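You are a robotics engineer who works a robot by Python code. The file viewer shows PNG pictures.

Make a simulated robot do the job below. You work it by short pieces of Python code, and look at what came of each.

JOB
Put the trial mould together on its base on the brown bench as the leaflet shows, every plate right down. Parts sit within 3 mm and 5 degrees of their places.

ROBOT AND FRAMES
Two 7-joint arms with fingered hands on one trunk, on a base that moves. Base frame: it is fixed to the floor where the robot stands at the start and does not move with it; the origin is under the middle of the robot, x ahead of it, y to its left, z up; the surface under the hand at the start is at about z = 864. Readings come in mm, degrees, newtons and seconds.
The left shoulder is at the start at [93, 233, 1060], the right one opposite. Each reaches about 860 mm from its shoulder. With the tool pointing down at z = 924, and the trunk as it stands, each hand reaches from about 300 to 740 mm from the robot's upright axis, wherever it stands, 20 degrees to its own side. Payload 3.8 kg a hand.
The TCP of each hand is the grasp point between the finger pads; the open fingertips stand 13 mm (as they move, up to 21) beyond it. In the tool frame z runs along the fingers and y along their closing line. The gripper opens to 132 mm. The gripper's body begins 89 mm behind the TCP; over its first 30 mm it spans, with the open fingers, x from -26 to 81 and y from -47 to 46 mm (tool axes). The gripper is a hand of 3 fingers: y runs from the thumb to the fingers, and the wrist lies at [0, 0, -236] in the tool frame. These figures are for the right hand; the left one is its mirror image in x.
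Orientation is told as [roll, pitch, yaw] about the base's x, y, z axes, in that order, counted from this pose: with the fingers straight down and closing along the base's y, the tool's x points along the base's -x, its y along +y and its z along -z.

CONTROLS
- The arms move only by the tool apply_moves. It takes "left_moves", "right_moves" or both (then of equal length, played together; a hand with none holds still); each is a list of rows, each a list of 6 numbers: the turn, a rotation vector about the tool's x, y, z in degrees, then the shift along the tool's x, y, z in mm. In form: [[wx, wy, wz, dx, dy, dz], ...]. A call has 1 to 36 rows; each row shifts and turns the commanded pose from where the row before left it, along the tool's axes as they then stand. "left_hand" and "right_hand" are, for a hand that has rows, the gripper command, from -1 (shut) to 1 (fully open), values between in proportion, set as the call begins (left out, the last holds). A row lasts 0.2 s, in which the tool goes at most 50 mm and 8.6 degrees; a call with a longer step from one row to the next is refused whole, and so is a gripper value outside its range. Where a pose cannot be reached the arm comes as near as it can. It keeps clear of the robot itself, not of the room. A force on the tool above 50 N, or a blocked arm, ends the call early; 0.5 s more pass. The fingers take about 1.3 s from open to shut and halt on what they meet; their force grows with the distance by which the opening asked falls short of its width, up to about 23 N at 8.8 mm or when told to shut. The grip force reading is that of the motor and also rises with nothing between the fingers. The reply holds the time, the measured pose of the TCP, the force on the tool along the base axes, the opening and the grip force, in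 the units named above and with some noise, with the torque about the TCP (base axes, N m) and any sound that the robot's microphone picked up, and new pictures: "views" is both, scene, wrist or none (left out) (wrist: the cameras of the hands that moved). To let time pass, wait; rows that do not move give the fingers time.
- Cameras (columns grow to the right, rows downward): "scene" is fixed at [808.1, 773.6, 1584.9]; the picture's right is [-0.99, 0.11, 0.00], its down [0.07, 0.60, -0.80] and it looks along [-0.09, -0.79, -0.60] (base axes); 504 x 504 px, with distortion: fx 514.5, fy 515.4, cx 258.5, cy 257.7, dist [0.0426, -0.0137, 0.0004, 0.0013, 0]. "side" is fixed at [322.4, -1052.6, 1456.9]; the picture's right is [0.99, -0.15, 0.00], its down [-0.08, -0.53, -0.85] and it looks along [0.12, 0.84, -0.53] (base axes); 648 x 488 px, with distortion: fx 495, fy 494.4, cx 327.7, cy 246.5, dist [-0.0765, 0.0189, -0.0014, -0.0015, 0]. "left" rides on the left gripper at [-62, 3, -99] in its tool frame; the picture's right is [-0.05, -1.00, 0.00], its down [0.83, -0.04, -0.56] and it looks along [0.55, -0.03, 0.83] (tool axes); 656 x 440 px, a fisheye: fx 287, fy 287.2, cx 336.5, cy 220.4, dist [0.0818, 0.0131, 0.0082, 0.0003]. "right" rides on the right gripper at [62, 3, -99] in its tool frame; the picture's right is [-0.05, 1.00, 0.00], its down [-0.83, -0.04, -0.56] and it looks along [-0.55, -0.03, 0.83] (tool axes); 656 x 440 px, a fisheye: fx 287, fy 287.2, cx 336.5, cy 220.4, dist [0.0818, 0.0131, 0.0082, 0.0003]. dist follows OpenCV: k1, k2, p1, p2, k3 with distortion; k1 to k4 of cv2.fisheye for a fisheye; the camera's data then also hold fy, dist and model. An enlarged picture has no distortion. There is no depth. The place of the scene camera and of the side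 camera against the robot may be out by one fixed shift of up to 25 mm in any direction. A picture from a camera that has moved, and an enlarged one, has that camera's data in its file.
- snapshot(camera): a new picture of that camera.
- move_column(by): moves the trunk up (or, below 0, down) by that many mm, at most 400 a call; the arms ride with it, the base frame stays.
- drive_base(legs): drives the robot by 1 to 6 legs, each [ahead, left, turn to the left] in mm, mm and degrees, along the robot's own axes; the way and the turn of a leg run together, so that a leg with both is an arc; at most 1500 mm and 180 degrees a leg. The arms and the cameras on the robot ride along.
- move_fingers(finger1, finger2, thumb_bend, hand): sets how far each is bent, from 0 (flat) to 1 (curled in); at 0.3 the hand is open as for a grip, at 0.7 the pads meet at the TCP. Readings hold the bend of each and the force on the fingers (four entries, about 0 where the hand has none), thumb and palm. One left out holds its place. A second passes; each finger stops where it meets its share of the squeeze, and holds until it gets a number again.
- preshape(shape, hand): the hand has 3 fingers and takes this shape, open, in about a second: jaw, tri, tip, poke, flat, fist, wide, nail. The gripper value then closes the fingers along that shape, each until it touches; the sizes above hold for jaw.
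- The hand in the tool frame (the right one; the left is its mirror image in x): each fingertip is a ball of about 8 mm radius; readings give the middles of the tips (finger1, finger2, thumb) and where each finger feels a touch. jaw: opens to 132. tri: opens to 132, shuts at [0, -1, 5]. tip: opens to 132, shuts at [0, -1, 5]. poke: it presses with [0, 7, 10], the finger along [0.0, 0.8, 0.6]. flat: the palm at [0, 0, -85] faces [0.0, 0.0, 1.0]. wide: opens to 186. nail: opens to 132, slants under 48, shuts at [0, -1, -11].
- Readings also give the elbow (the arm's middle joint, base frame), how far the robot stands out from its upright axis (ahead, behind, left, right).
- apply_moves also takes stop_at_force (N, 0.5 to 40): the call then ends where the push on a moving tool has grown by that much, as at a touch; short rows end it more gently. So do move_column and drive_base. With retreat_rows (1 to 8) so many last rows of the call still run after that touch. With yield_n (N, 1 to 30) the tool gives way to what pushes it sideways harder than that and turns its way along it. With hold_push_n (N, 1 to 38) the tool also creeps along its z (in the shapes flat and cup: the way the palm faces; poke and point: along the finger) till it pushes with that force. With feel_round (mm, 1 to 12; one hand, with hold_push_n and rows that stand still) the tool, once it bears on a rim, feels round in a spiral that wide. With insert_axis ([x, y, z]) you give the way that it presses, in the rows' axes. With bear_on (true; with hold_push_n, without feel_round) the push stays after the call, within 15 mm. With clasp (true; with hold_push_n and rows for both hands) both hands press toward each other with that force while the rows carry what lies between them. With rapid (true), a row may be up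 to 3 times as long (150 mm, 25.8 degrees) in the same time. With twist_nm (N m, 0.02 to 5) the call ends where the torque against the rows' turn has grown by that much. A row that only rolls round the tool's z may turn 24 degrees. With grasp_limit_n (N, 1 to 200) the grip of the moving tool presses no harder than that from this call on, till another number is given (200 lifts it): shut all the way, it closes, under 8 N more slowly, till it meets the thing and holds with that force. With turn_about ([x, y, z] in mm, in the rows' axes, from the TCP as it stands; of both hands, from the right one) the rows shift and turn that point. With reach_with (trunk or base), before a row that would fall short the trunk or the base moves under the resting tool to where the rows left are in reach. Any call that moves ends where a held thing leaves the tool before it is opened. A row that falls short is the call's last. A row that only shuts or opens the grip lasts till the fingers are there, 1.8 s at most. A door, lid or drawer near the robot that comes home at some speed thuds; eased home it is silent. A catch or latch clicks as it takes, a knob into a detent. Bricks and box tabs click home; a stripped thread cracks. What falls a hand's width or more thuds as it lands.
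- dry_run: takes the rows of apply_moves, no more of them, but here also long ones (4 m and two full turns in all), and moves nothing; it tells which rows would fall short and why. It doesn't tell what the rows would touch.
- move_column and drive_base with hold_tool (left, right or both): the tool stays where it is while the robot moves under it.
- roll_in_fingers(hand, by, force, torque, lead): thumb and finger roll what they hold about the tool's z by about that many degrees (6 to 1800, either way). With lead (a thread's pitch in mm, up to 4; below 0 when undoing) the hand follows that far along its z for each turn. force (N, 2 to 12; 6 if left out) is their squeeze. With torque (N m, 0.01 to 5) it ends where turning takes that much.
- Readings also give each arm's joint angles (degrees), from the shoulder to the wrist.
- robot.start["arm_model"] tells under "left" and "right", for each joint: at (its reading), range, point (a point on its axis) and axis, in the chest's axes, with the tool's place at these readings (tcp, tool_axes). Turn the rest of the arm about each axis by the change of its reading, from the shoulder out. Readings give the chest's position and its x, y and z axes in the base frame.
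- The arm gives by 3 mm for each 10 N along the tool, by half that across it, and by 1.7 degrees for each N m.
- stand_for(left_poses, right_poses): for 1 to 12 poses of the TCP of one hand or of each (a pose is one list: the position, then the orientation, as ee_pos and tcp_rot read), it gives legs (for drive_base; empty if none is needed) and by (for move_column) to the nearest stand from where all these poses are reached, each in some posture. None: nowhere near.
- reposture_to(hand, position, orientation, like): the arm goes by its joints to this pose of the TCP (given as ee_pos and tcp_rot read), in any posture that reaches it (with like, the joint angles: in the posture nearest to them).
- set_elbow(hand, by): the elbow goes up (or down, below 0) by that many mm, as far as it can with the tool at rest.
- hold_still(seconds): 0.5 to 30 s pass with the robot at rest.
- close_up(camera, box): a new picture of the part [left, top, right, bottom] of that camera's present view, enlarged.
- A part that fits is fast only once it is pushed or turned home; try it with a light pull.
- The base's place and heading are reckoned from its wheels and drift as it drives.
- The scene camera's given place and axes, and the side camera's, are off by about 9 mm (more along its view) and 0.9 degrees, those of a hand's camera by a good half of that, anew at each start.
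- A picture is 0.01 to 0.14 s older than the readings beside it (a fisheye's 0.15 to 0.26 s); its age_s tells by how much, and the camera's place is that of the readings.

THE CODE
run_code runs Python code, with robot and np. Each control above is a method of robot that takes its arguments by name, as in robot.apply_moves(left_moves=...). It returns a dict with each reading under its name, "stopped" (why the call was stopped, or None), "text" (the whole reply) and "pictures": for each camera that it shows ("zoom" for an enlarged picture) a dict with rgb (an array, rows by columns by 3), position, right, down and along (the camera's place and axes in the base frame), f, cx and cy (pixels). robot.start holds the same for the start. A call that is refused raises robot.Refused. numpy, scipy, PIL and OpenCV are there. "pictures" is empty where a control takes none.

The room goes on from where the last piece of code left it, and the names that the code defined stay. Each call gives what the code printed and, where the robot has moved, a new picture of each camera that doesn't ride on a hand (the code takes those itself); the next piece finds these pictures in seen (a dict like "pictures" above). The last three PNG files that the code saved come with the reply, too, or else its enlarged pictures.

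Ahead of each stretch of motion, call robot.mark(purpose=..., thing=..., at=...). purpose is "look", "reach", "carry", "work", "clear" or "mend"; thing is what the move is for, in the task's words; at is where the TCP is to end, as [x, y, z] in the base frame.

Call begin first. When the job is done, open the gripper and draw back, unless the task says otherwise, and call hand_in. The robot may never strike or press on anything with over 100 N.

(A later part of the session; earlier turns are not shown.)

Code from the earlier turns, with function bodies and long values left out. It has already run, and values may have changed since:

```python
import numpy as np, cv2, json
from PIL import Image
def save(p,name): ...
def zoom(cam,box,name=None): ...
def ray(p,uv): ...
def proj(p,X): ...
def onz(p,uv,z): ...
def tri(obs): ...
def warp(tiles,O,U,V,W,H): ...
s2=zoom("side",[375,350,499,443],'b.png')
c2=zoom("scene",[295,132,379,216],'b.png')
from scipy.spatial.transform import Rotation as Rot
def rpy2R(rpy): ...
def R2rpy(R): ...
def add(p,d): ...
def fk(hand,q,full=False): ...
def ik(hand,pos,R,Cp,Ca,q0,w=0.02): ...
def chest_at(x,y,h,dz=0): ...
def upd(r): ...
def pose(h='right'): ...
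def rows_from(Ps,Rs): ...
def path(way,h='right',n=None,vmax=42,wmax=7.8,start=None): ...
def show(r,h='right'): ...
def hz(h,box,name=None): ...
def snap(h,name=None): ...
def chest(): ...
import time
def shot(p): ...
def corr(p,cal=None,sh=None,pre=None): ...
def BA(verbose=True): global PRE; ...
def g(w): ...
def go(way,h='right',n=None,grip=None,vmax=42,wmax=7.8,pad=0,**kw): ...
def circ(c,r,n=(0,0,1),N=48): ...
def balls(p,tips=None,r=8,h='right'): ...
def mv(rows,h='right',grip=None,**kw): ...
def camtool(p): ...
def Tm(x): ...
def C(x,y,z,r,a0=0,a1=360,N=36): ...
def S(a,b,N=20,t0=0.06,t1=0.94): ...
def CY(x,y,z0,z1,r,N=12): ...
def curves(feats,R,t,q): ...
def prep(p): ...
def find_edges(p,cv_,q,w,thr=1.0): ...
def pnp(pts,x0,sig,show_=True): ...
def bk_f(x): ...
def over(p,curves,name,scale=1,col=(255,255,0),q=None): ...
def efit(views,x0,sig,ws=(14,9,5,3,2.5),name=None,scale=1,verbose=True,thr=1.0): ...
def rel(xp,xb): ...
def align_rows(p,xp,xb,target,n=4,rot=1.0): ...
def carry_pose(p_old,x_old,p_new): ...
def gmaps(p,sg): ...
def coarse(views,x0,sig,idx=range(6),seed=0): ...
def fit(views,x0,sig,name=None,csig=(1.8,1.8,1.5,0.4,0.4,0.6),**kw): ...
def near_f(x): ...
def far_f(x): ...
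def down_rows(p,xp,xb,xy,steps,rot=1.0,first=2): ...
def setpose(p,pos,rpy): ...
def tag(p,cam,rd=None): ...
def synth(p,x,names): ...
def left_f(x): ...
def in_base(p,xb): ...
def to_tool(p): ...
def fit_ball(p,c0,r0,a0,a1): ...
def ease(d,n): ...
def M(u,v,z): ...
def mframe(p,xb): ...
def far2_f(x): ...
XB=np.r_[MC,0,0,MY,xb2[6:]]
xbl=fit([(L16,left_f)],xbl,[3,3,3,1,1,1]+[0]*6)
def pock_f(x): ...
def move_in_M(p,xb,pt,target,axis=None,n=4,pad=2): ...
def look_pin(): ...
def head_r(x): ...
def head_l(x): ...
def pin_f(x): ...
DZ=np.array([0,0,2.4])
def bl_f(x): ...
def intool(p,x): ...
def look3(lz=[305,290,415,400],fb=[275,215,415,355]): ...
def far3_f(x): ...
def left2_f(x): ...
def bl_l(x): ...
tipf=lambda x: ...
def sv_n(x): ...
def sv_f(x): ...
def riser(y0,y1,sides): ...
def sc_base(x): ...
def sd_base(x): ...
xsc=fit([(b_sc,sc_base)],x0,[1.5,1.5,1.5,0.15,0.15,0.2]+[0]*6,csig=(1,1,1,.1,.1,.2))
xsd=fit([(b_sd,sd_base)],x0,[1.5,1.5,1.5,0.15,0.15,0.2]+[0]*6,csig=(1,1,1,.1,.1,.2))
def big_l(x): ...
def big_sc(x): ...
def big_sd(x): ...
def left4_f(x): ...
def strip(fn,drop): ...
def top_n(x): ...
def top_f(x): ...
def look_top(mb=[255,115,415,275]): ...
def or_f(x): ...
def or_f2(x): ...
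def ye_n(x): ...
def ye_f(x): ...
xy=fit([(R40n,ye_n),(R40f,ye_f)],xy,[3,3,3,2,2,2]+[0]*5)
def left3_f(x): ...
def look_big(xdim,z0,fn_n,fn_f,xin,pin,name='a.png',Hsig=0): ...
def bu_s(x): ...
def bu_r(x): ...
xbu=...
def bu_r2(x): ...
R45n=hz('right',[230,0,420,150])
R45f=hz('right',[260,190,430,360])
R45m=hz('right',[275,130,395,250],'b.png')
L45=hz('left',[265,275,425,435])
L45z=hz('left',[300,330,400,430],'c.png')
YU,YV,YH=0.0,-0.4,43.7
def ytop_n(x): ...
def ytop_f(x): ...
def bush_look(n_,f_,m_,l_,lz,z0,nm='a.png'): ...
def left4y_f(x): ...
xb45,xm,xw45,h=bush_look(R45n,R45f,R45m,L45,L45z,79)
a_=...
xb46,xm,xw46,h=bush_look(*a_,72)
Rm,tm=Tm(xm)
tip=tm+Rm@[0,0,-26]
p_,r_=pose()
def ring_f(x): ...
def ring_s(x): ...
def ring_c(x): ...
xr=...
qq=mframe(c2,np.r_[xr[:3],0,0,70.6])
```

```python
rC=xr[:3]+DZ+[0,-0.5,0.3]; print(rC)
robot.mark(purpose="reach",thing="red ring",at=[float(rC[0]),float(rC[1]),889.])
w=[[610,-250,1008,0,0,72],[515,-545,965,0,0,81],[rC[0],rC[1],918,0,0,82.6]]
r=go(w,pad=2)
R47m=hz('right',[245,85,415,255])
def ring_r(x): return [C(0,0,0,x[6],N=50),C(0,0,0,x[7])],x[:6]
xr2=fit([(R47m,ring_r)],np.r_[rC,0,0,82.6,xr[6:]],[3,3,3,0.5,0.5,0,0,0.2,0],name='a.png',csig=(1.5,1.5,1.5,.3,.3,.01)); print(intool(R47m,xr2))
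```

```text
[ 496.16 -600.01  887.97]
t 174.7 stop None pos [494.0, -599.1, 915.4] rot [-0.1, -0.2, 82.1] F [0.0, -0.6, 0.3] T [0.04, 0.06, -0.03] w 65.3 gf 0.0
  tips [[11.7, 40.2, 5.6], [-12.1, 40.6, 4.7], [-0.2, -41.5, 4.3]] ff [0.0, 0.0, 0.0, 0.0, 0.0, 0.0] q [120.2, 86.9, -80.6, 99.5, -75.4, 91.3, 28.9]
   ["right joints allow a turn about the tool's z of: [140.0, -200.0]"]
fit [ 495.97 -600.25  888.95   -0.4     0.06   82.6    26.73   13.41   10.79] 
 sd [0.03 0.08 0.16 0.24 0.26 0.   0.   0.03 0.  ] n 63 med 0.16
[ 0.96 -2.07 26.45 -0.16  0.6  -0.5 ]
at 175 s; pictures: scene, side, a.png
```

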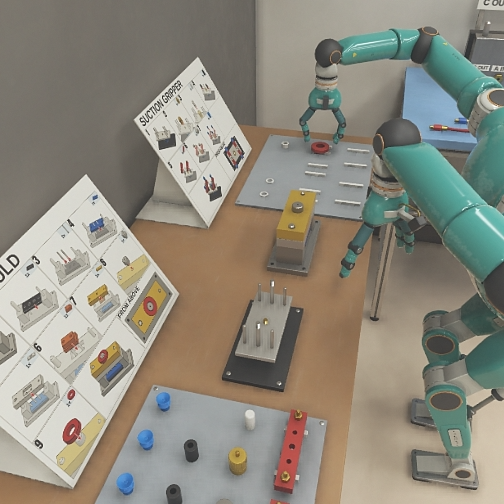

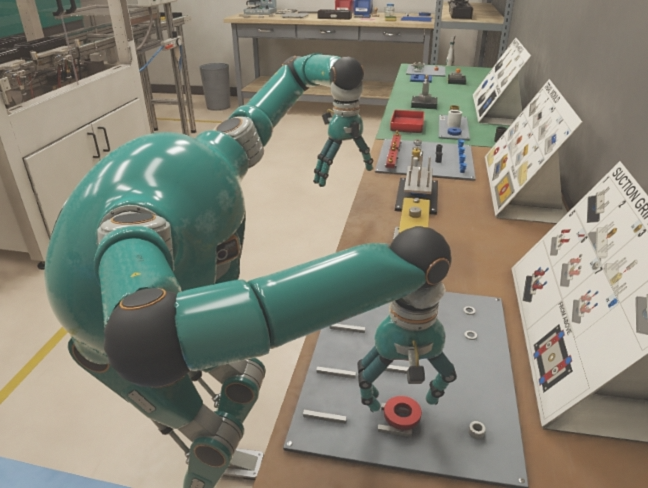

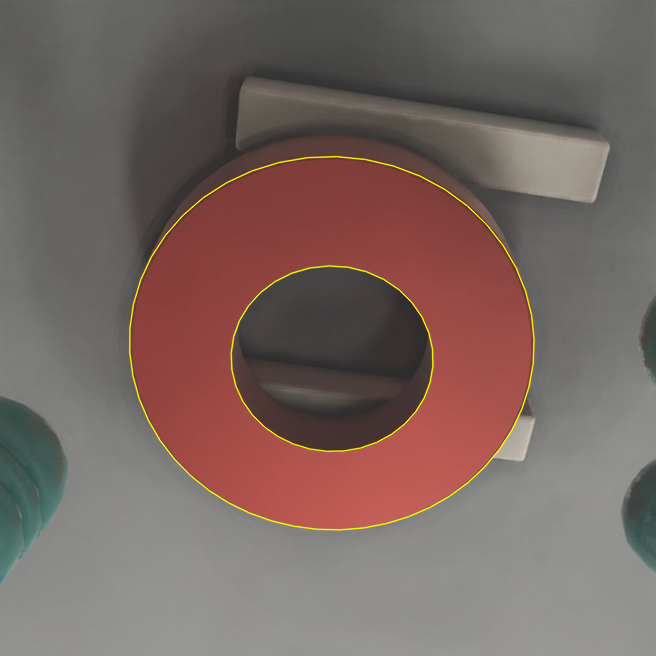

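```python
r=mv(ease([0,0,0,1.0,-2.9,25.7],6)+[[0]*6],stop_at_force=3)
R48m=hz('right',[240,105,430,295])
def ring_r2(x): return [C(0,0,0,x[6],215,330,20),C(0,0,0,x[6],40,140,20),C(0,0,0,x[7])],x[:6]
xr3=fit([(R48m,ring_r2)],xr2,[3,3,3,0.5,0.5,0,0,0,0],csig=(1.5,1.5,1.5,.3,.3,.01),verbose=False); t_=intool(R48m,xr3); print(t_)
dz=t_[2]-1.0
r=mv([[0,0,0,0,0,dz if abs(dz)>0.8 else 0]]+[[0]*6]*6,grip=-1,grasp_limit_n=13)
R49m=hz('right',[240,105,430,295])
xr4=fit([(R49m,ring_r2)],xr3,[3,3,3,2,2,0,0,0,0],csig=(1.5,1.5,1.5,.5,.5,.01),name='a.png'); print(intool(R49m,xr4))
```

```text
t 176.3 stop None pos [497.1, -600.6, 890.9] rot [-0.1, -0.2, 82.1] F [0.4, 0.1, -0.5] T [0.0, 0.02, -0.02] w 65.3 gf 0.0
  tips [[11.7, 40.2, 5.6], [-12.1, 40.6, 4.7], [-0.2, -41.5, 4.3]] ff [0.0, 0.0, 0.0, 0.1, 0.1, 0.0] q [117.5, 86.3, -81.2, 99.8, -77.0, 88.3, 28.9]
   ["right joints allow a turn about the tool's z of: [140.0, -200.0]"]
[-0.35  1.48  3.73 -0.31  0.88 -0.51]
t 177.8 stop None pos [496.9, -599.7, 887.5] rot [0.0, -0.2, 82.1] F [-0.8, 0.5, 0.5] T [0.01, 0.01, 0.01] w 46.6 gf 12.5
  tips [[12.6, 32.8, 5.5], [-11.9, 32.3, 5.0], [-0.6, -29.6, 3.8]] ff [6.3, 7.6, 0.0, 0.1, 11.1, 0.0] q [117.1, 86.3, -81.3, 99.9, -77.1, 88.0, 29.0]
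   ["right joints allow a turn about the tool's z of: [140.0, -200.0]", 'right_touch: [[11.1, 28.6, 6.2], [-10.7, 26.9, 5.6], [1.2, -24.2, 3.7]]']
fit [ 494.5  -599.74  888.09   -0.79   -0.46   82.6    26.73   13.41   10.79] 
 sd [0.04 0.12 0.24 0.31 0.24 0.   0.   0.   0.  ] n 48 med 0.11
[ 0.36  2.37 -0.59  0.46  0.99 -0.5 ]
at 178 s; pictures: scene, side, a.png
```

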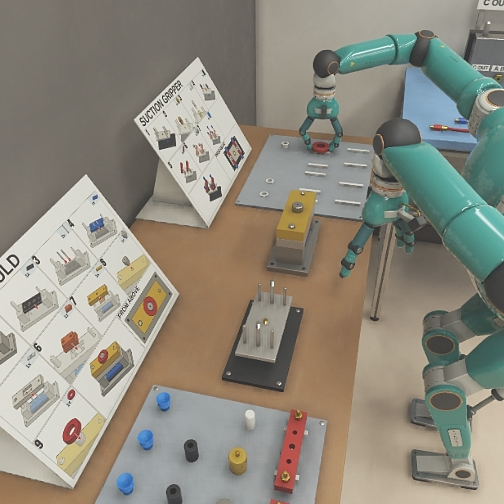

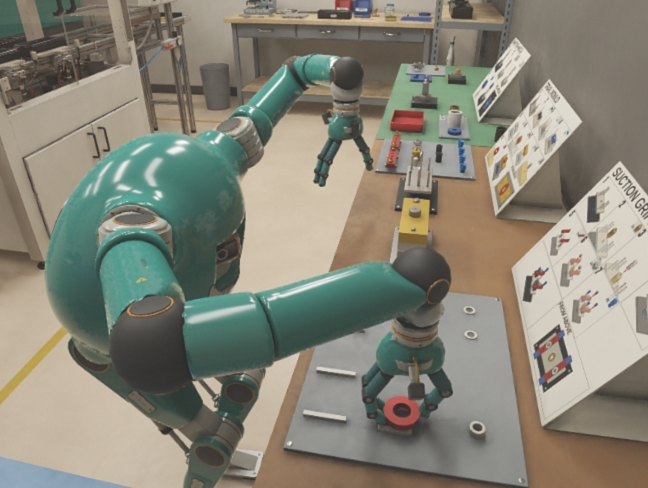

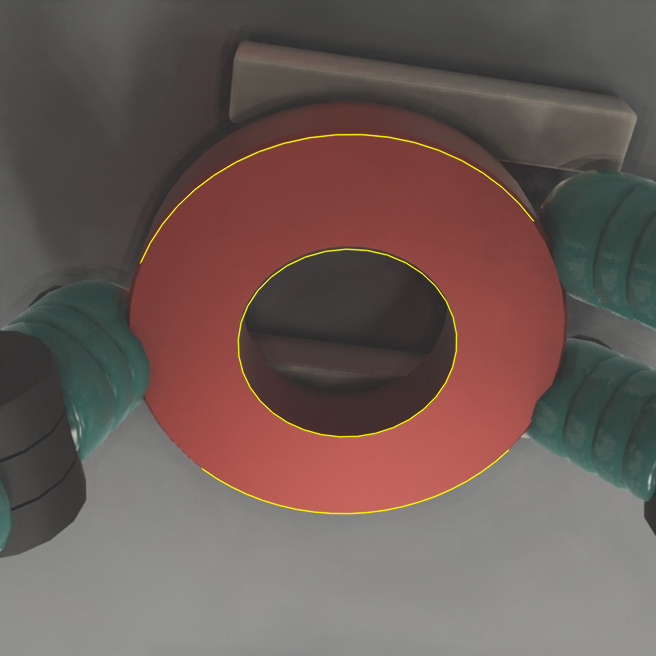

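```python
p_,r_=pose(); T=M(2.0,0.0,57.5+9+10.3)
robot.mark(purpose="carry",thing="red ring",at=[float(T[0]),float(T[1]),973.])
w=[[p_[0],p_[1],902,0,-0.2,82.1],[p_[0]+4,p_[1]+12,950,0,0,81],[570,-380,1012,0,0,75],[*M(0,-25,96),0,0,70.9],[*T,0,0,70.7]]
r=go(w,vmax=32,pad=3)
def ring_look(z0,nm='a.png'):
    n_=hz('right',[230,0,420,150]); f_=hz('right',[260,190,430,360]); m_=hz('right',[240,105,430,295]); l_=hz('left',[265,275,425,435]); lz=hz('left',[295,335,400,440])
    c_=tag(zoom('scene',[258,167,342,251]),'scene'); s_=tag(zoom('side',[360,175,468,256]),'side')
    def l5(x):
        F,p=left4y_f(x); return F[:-1],p
    xb=fit([(n_,ytop_n),(f_,ytop_f)],XB,[3,3,3,1,1,1]+[0]*6,verbose=False)
    xl=fit([(l_,l5)],xbl,[0.7,0.7,0.7,0.15,0.15,0.15]+[0]*6,csig=(.6,.6,.6,.1,.1,.1),verbose=False)
    qr=mframe(m_,xb); ql=mframe(lz,xl); qc=mframe(c_,xsc)
    x=fit([(qr,ring_r2),(qc,lambda x:([C(0,0,0,x[6],25,155,25),C(0,0,0,x[6],215,325,20),C(0,0,0,x[7]),C(0,0,-x[8],x[6],35,140,20)],x[:6])),(ql,lambda x:([C(0,0,-x[8],x[6],60,130,15),C(0,0,0,x[6],30,125,15)],x[:6]))],np.r_[0,0,z0,0,0,90,xr4[6:]],[3,3,3,3,3,0,0,0,0],name=nm,scale=0.8,csig=(1.8,1.8,1.5,1,1,.01))
    Rb,tb=Tm(xb); Rm,tm=Tm(x); e=Rot.from_matrix(Rb@Rm).as_euler('xyz',degrees=True); xw=np.r_[Rb@tm+tb,e[0],e[1],e[2]+90]
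    print('in tool',intool(m_,xw)); return m_,xb,x,xw,qr,ql,qc
R50m,xb50,xm,xw50,qr,ql,qc=ring_look(77)
xbb=fit([(ql,lambda x:([CY(0,0,-13,-3,12.83,12),C(0,0,-13.8,12.83,60,200,20)],x[:6])),(qr,lambda x:([C(0,0,0,1.98)],x[:6]))],[0,-0.4,57.5,0,0,90],[1,1,0.4,0,0,0],name='b.png',csig=(.6,.6,.3,.01,.01,.01))
```

```text
t 182.5 stop None pos [636.1, -160.3, 995.3] rot [-0.5, 0.0, 71.1] F [-0.3, 0.4, -1.0] T [0.0, 0.04, -0.01] w 46.3 gf 13.7
  tips [[12.6, 32.8, 5.5], [-12.1, 30.9, 5.1], [-0.6, -29.6, 3.8]] ff [5.2, 6.6, 0.1, 0.0, 11.8, 0.0] q [142.7, 15.7, -80.1, 50.4, -69.7, 98.3, 67.1]
   ["right joints allow a turn about the tool's z of: [110.0, -240.0]", 'right_touch: [[9.9, 27.1, 5.3], [-9.5, 26.0, 5.2], [1.5, -23.2, 3.6]]']
fit [-2.13 -2.95 76.82 -0.84 -1.23 90.   26.73 13.41 10.79] 
 sd [0.04 0.03 0.05 0.12 0.19 0.   0.   0.   0.  ] n 126 med 0.44
in tool [ 1.32  2.12 -1.79  0.14  0.94  0.35]
fit [-0.6   0.19 57.42 -0.   -0.   90.  ] 
 sd [0.04 0.04 0.04 0.   0.   0.  ] n 59 med 0.21
at 183 s; pictures: scene, side, a.png, b.png
```

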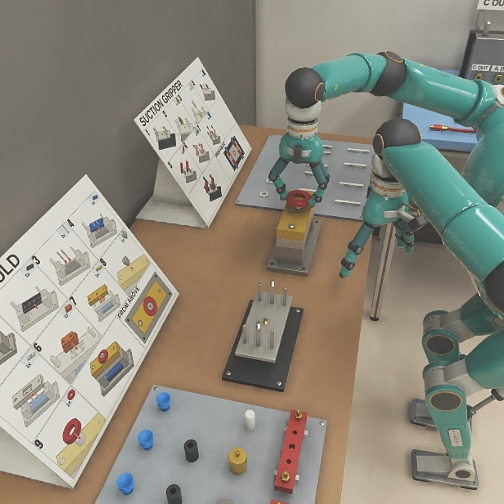

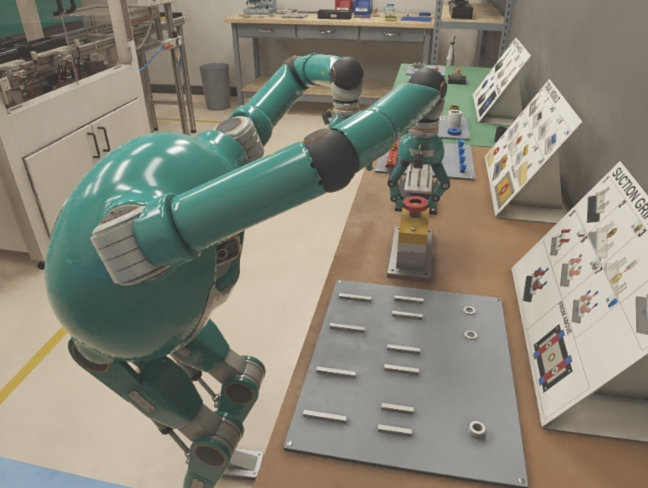

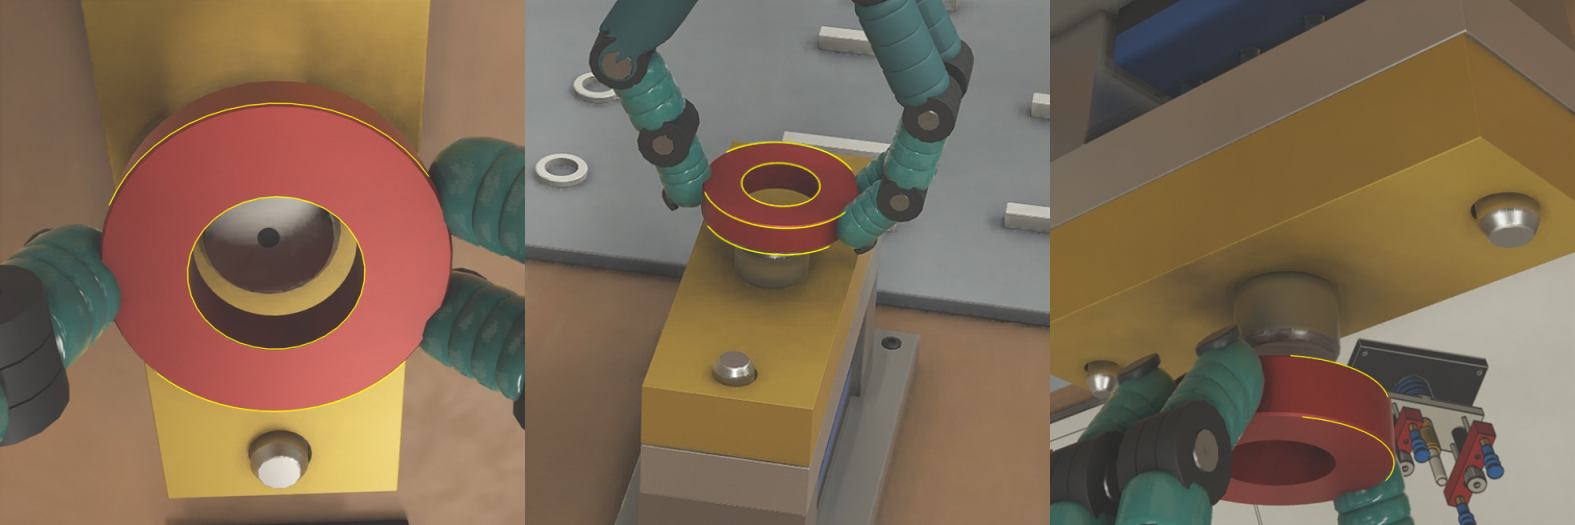

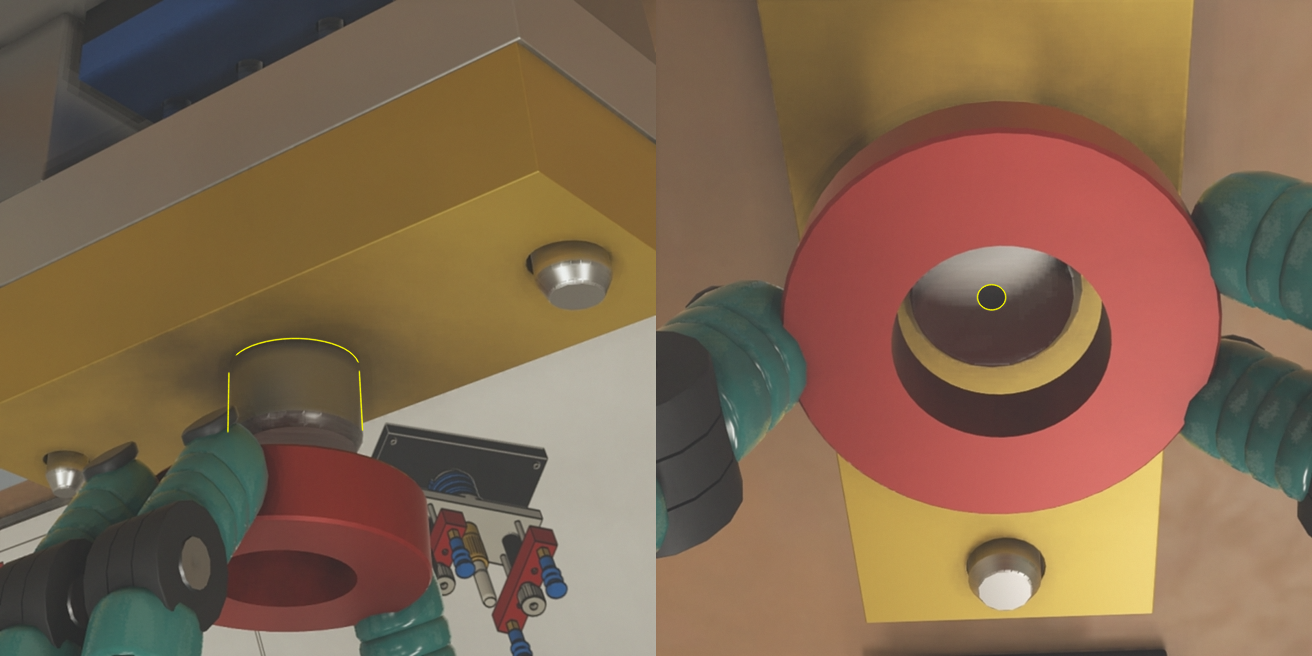

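```python
Rm,tm=Tm(xm)
r=mv(move_in_M(R50m,xb50,tm,[-0.5,0.1,70.8],axis=Rm[:,2],n=4,pad=2))
R51m,xb51,xm,xw51,qr,ql,qc=ring_look(70.8)
Rm,tm=Tm(xm); bot=tm+Rm@[0,0,-10.8]; print(bot)
if np.hypot(bot[0]+0.5,bot[1]-0.1)<1.3:
    Rb,tb=Tm(xb51); d=np.r_[-0.5-bot[0],0.1-bot[1],0]; steps=[0.3,0.7,1.5,1.5,2,2.5,3,3,2,1.5,1,1]; Ps=[R51m['tcp']]; z=0
    for i,s in enumerate(steps):
        z+=s; Ps.append(Ps[0]+Rb@(d*min(1,(i+1)/2)-[0,0,z]))
    r=mv(rows_from(Ps,[R51m['Rt']]*len(Ps)),stop_at_force=5); time.sleep(0.3)
hz('left',[295,335,400,440],'b.png'); hz('right',[240,105,430,295],'c.png')
```

```text
t 183.8 stop None pos [638.5, -158.3, 988.3] rot [0.8, -0.8, 71.2] F [0.5, 0.3, -0.5] T [0.01, -0.03, -0.01] w 46.3 gf 13.4
  tips [[12.6, 32.8, 5.5], [-12.1, 30.9, 5.1], [-0.6, -29.6, 3.8]] ff [5.2, 6.7, 0.1, 0.0, 11.8, 0.1] q [141.8, 14.9, -79.9, 48.7, -69.3, 98.0, 66.1]
   ["right joints allow a turn about the tool's z of: [110.0, -240.0]", 'right_touch: [[10.1, 26.1, 4.3], [-8.5, 26.7, 5.0], [1.0, -23.2, 4.4]]']
fit [-0.77  0.43 70.28  0.28 -0.01 89.99 26.73 13.41 10.79] 
 sd [0.03 0.03 0.05 0.12 0.2  0.   0.   0.   0.  ] n 135 med 0.44
in tool [ 1.26  2.15 -1.63  0.11  0.61  0.38]
[-0.77  0.48 59.48]
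t 186.6 stop stopped in row 11 (right hand): the force on the tool changed by as much as was asked; the commanded pose now lies on the row's line, as far along as the tool got pos [637.5, -157.5, 974.1] rot [1.0, -0.8, 71.0] F [-0.3, 0.3, 0.3] T [0.05, 0.05, -0.02] w 46.3 gf 13.2
  tips [[12.6, 32.8, 5.5], [-12.1, 30.9, 5.1], [-0.6, -29.6, 3.8]] ff [5.2, 7.9, 0.0, 0.1, 12.4, 0.1] q [140.4, 15.5, -80.2, 51.0, -69.7, 96.4, 67.2]
   ["right joints allow a turn about the tool's z of: [110.0, -240.0]", "stopped in row 11 (right hand): the force on the tool changed by as much as was asked; the commanded pose now lies on the row's line, as far along as the tool got", 'right_touch: [[9.3, 27.0, 5.2], [-9.3, 25.5, 6.3], [1.6, -23.8, 3.9]]']
at 187 s; pictures: scene, side, a.png, b.png, c.png
```

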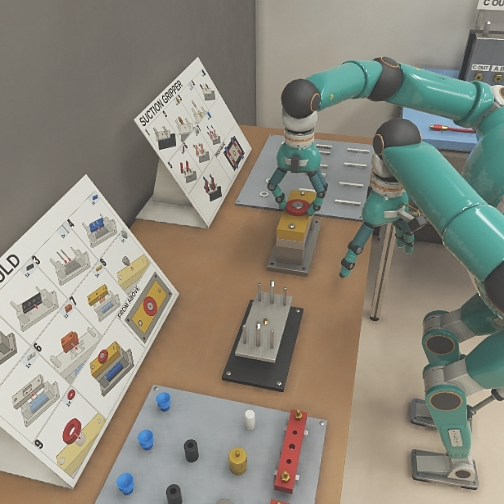

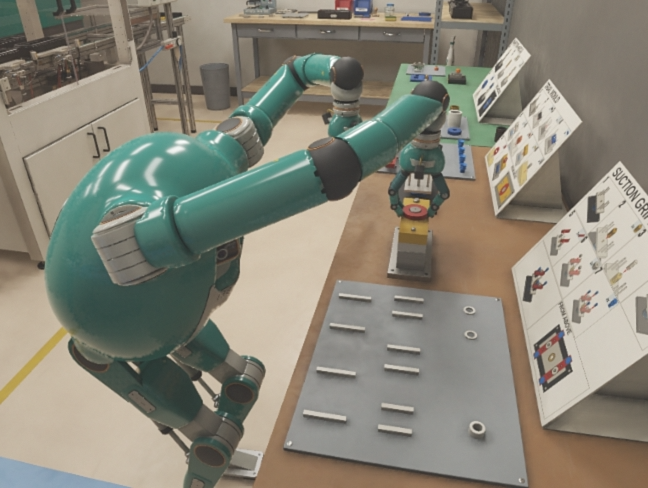

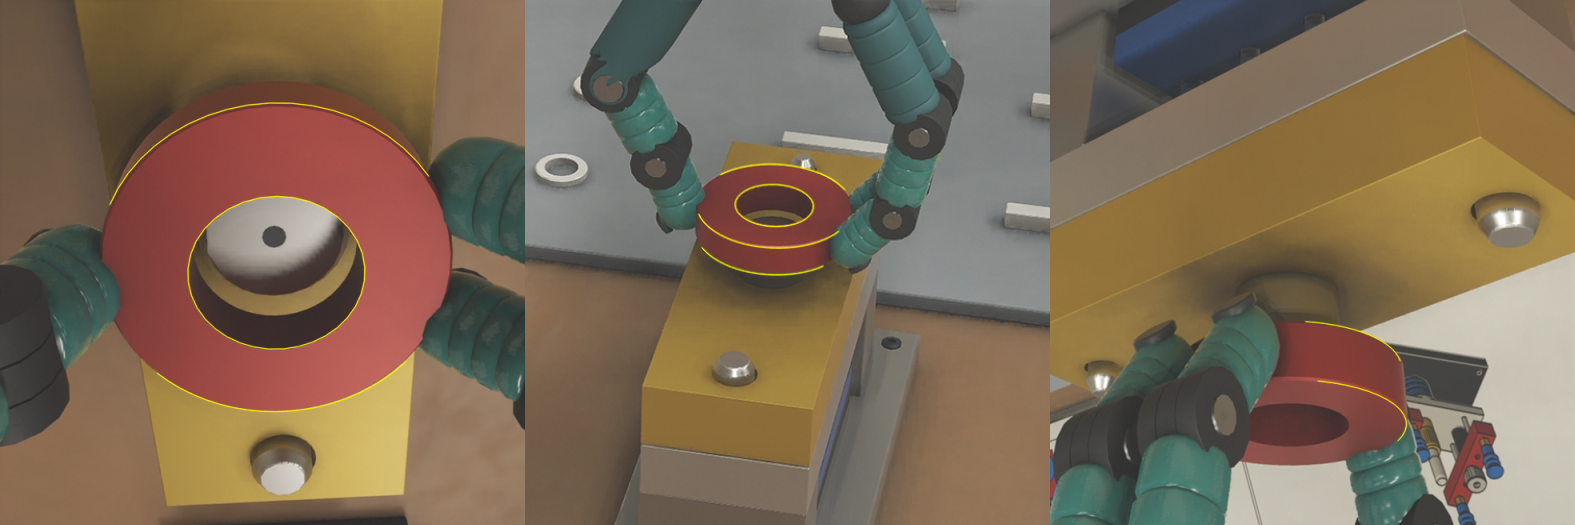

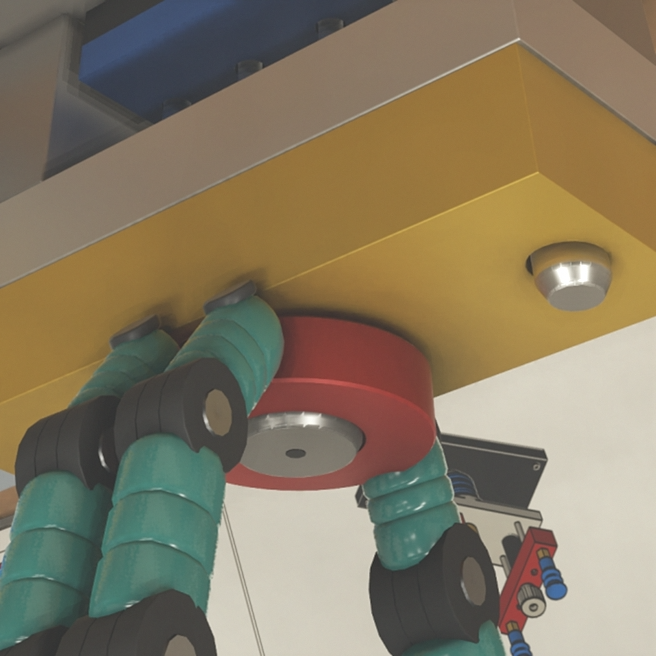

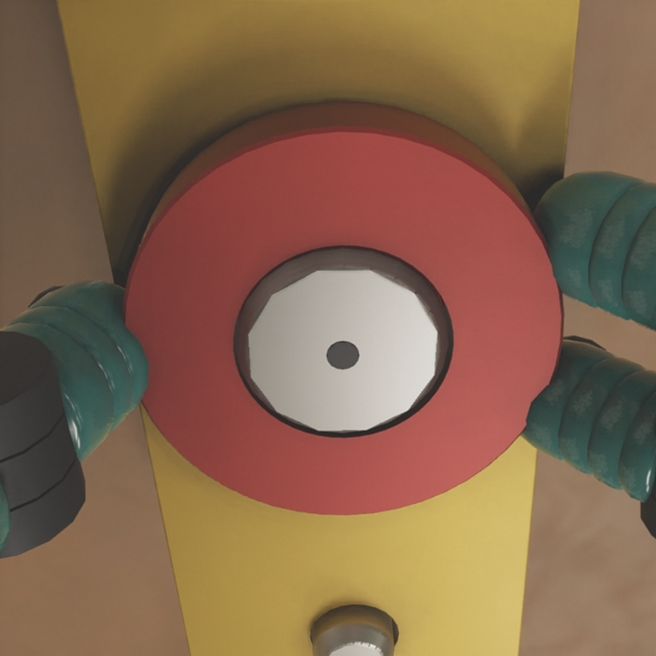

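```python
T=M(-40,-110,150)
robot.mark(purpose="clear",thing="red ring and finished mould",at=[float(x) for x in T])
r=mv([[0]*6]*3,grip=g(72))
p_,r_=pose()
r=go([[p_[0],p_[1],1010,0,0,70.8],[*T,0,0,70.7]],grip=1,vmax=30,pad=2)
Lf=hz('left',[262,262,432,432]); cf=tag(zoom('scene',[252,180,346,274]),'scene'); sf=tag(zoom('side',[355,190,473,281]),'side')
def l5(x):
    F,p=left4_f(x); return [F[0]]+F[2:],p
xl=fit([(Lf,l5)],xbl,[0.7,0.7,0.7,0.15,0.15,0.15]+[0]*6,csig=(.6,.6,.6,.1,.1,.1),verbose=False)
ql,qc,qs=mframe(Lf,xl),mframe(cf,xsc),mframe(sf,xsd)
print('yellow'); fit([(ql,big_l),(qc,big_sc),(qs,big_sd)],np.r_[0,0,43.5,0,0,90,xy[6:],23.56],[3,3,3,2,2,2]+[0]*6,csig=(.7,.7,.7,.2,.2,.3))
rf=lambda a0,a1:(lambda x:([C(0,0,0,x[6],N=50),C(0,0,-x[8],x[6],a0,a1,20)],x[:6]))
print('ring'); fit([(ql,rf(70,210)),(qc,rf(25,155)),(qs,rf(205,335))],np.r_[0,0,54.5,0,0,90,xr4[6:]],[3,3,3,3,3,0,0,0,0],name='a.png',scale=0.8,csig=(1,1,1,.5,.5,.01))
bf=lambda x:([C(0,0,0,1.98)],x[:6])
print('bush'); fit([(ql,bf),(qc,bf),(qs,bf)],[-0.5,0,57.5,0,0,90],[2,2,2,0,0,0],csig=(.6,.6,.6,.01,.01,.01))
Image.fromarray(np.ascontiguousarray(Lf['rgb'][::-1,::-1])).save('b.png'); snap('right','c.png')
```

```text
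t 188.1 stop None pos [637.6, -157.6, 974.1] rot [0.9, -0.8, 71.0] F [-0.1, -0.5, 0.2] T [0.03, 0.0, 0.0] w 71.9 gf 0.1
  tips [[12.0, 43.8, 4.4], [-11.3, 44.0, 5.4], [-0.3, -44.4, 4.2]] ff [0.1, 0.0, 0.0, 0.0, 0.1, 0.0] q [140.4, 15.5, -80.3, 51.1, -69.8, 96.4, 67.3]
   ["right joints allow a turn about the tool's z of: [110.0, -240.0]"]
t 190.4 stop None pos [563.8, -249.7, 1068.4] rot [0.0, -0.3, 70.6] F [0.0, -0.1, -0.8] T [0.02, 0.01, 0.0] w 131.3 gf 0.2
  tips [[12.7, 74.2, 4.8], [-12.0, 74.3, 5.2], [0.2, -76.0, 3.8]] ff [0.1, 0.0, 0.0, 0.1, 0.1, 0.0] q [145.0, 38.1, -74.8, 77.0, -63.8, 103.6, 75.9]
   ["right joints allow a turn about the tool's z of: [110.0, -250.0]"]
yellow
fit [-0.18 -0.47 43.88 -0.02 -0.03 89.88 28.55 79.17  5.02  7.5   6.53 23.56] 
 sd [0.04 0.06 0.04 0.03 0.09 0.04 0.   0.   0.   0.   0.   0.  ] n 357 med 0.3
ring
fit [-0.57  0.32 54.51  0.12  0.48 90.   26.73 13.41 10.79] 
 sd [0.08 0.11 0.05 0.16 0.14 0.   0.   0.   0.  ] n 123 med 0.39
bush
fit [-1.01  0.55 57.95 -0.    0.   90.  ] 
 sd [0.1  0.11 0.05 0.   0.   0.  ] n 83 med 0.4
at 190 s; pictures: scene, side, a.png, b.png, c.png
```

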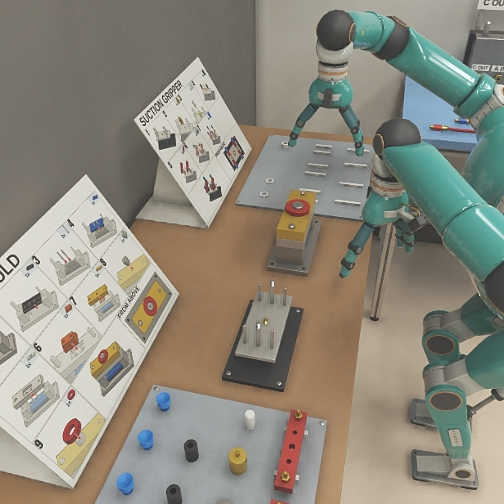

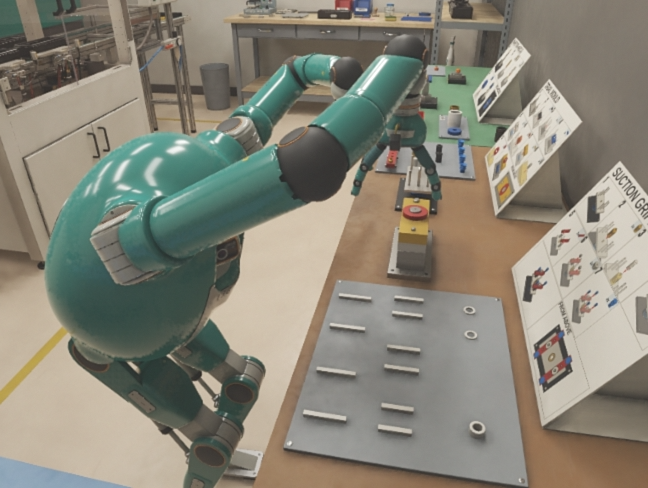

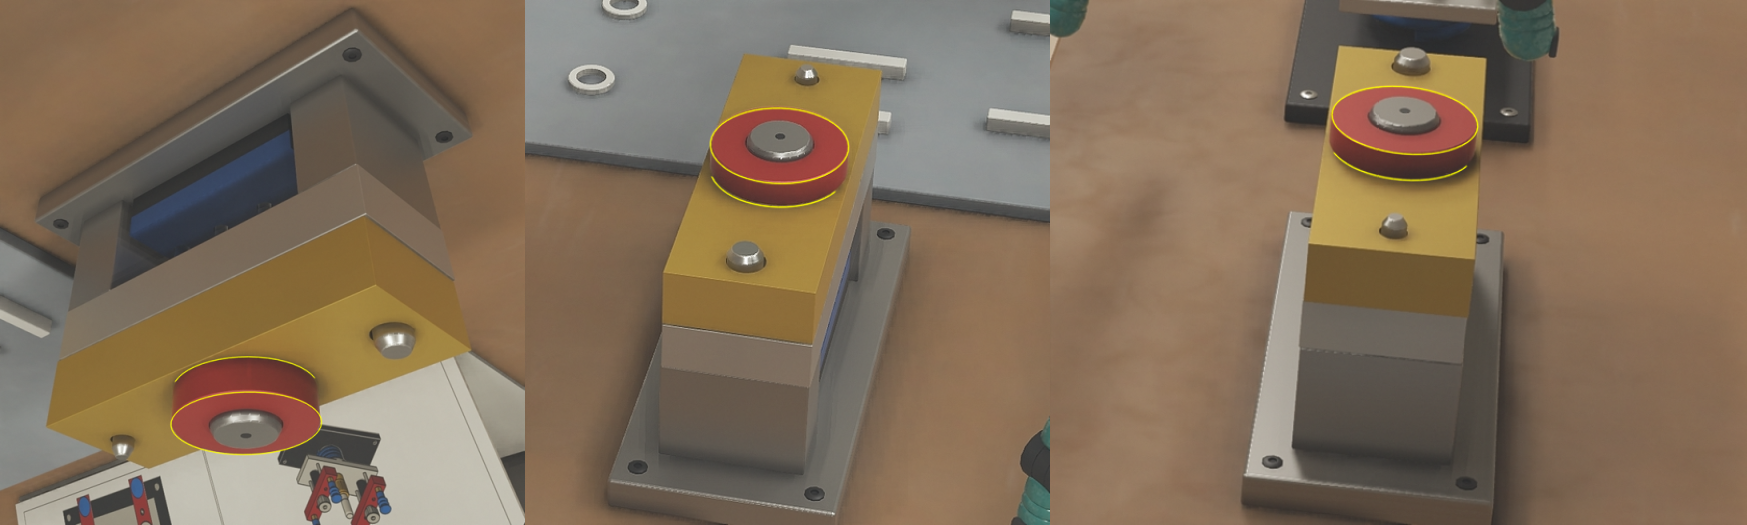

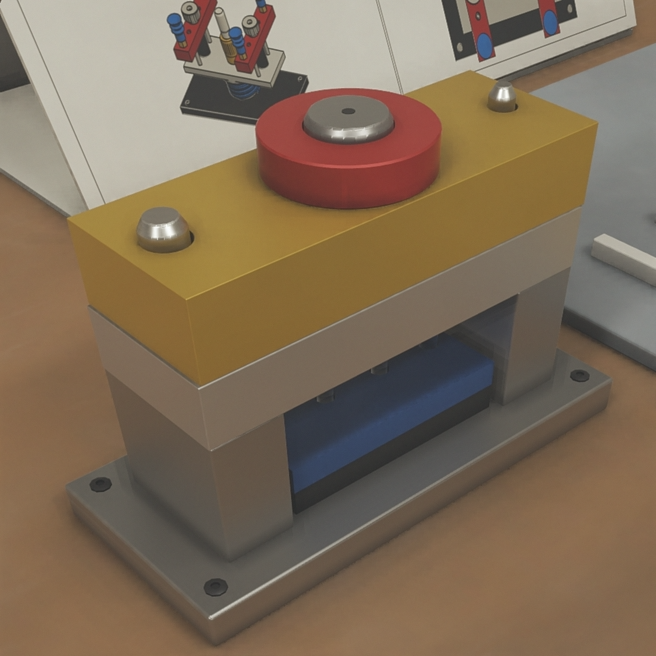

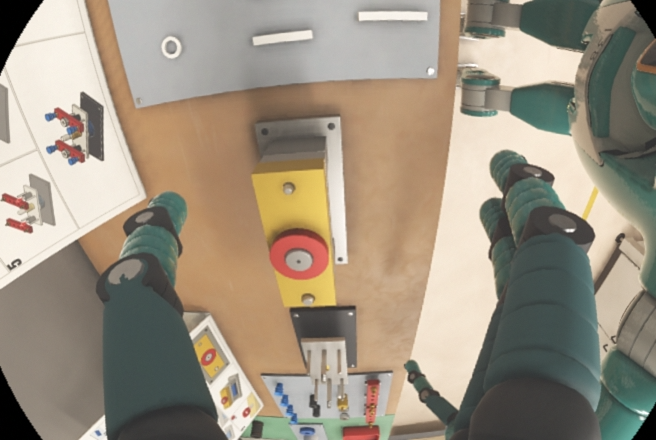

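Request:
hand_in()

```text
Handed in.
```

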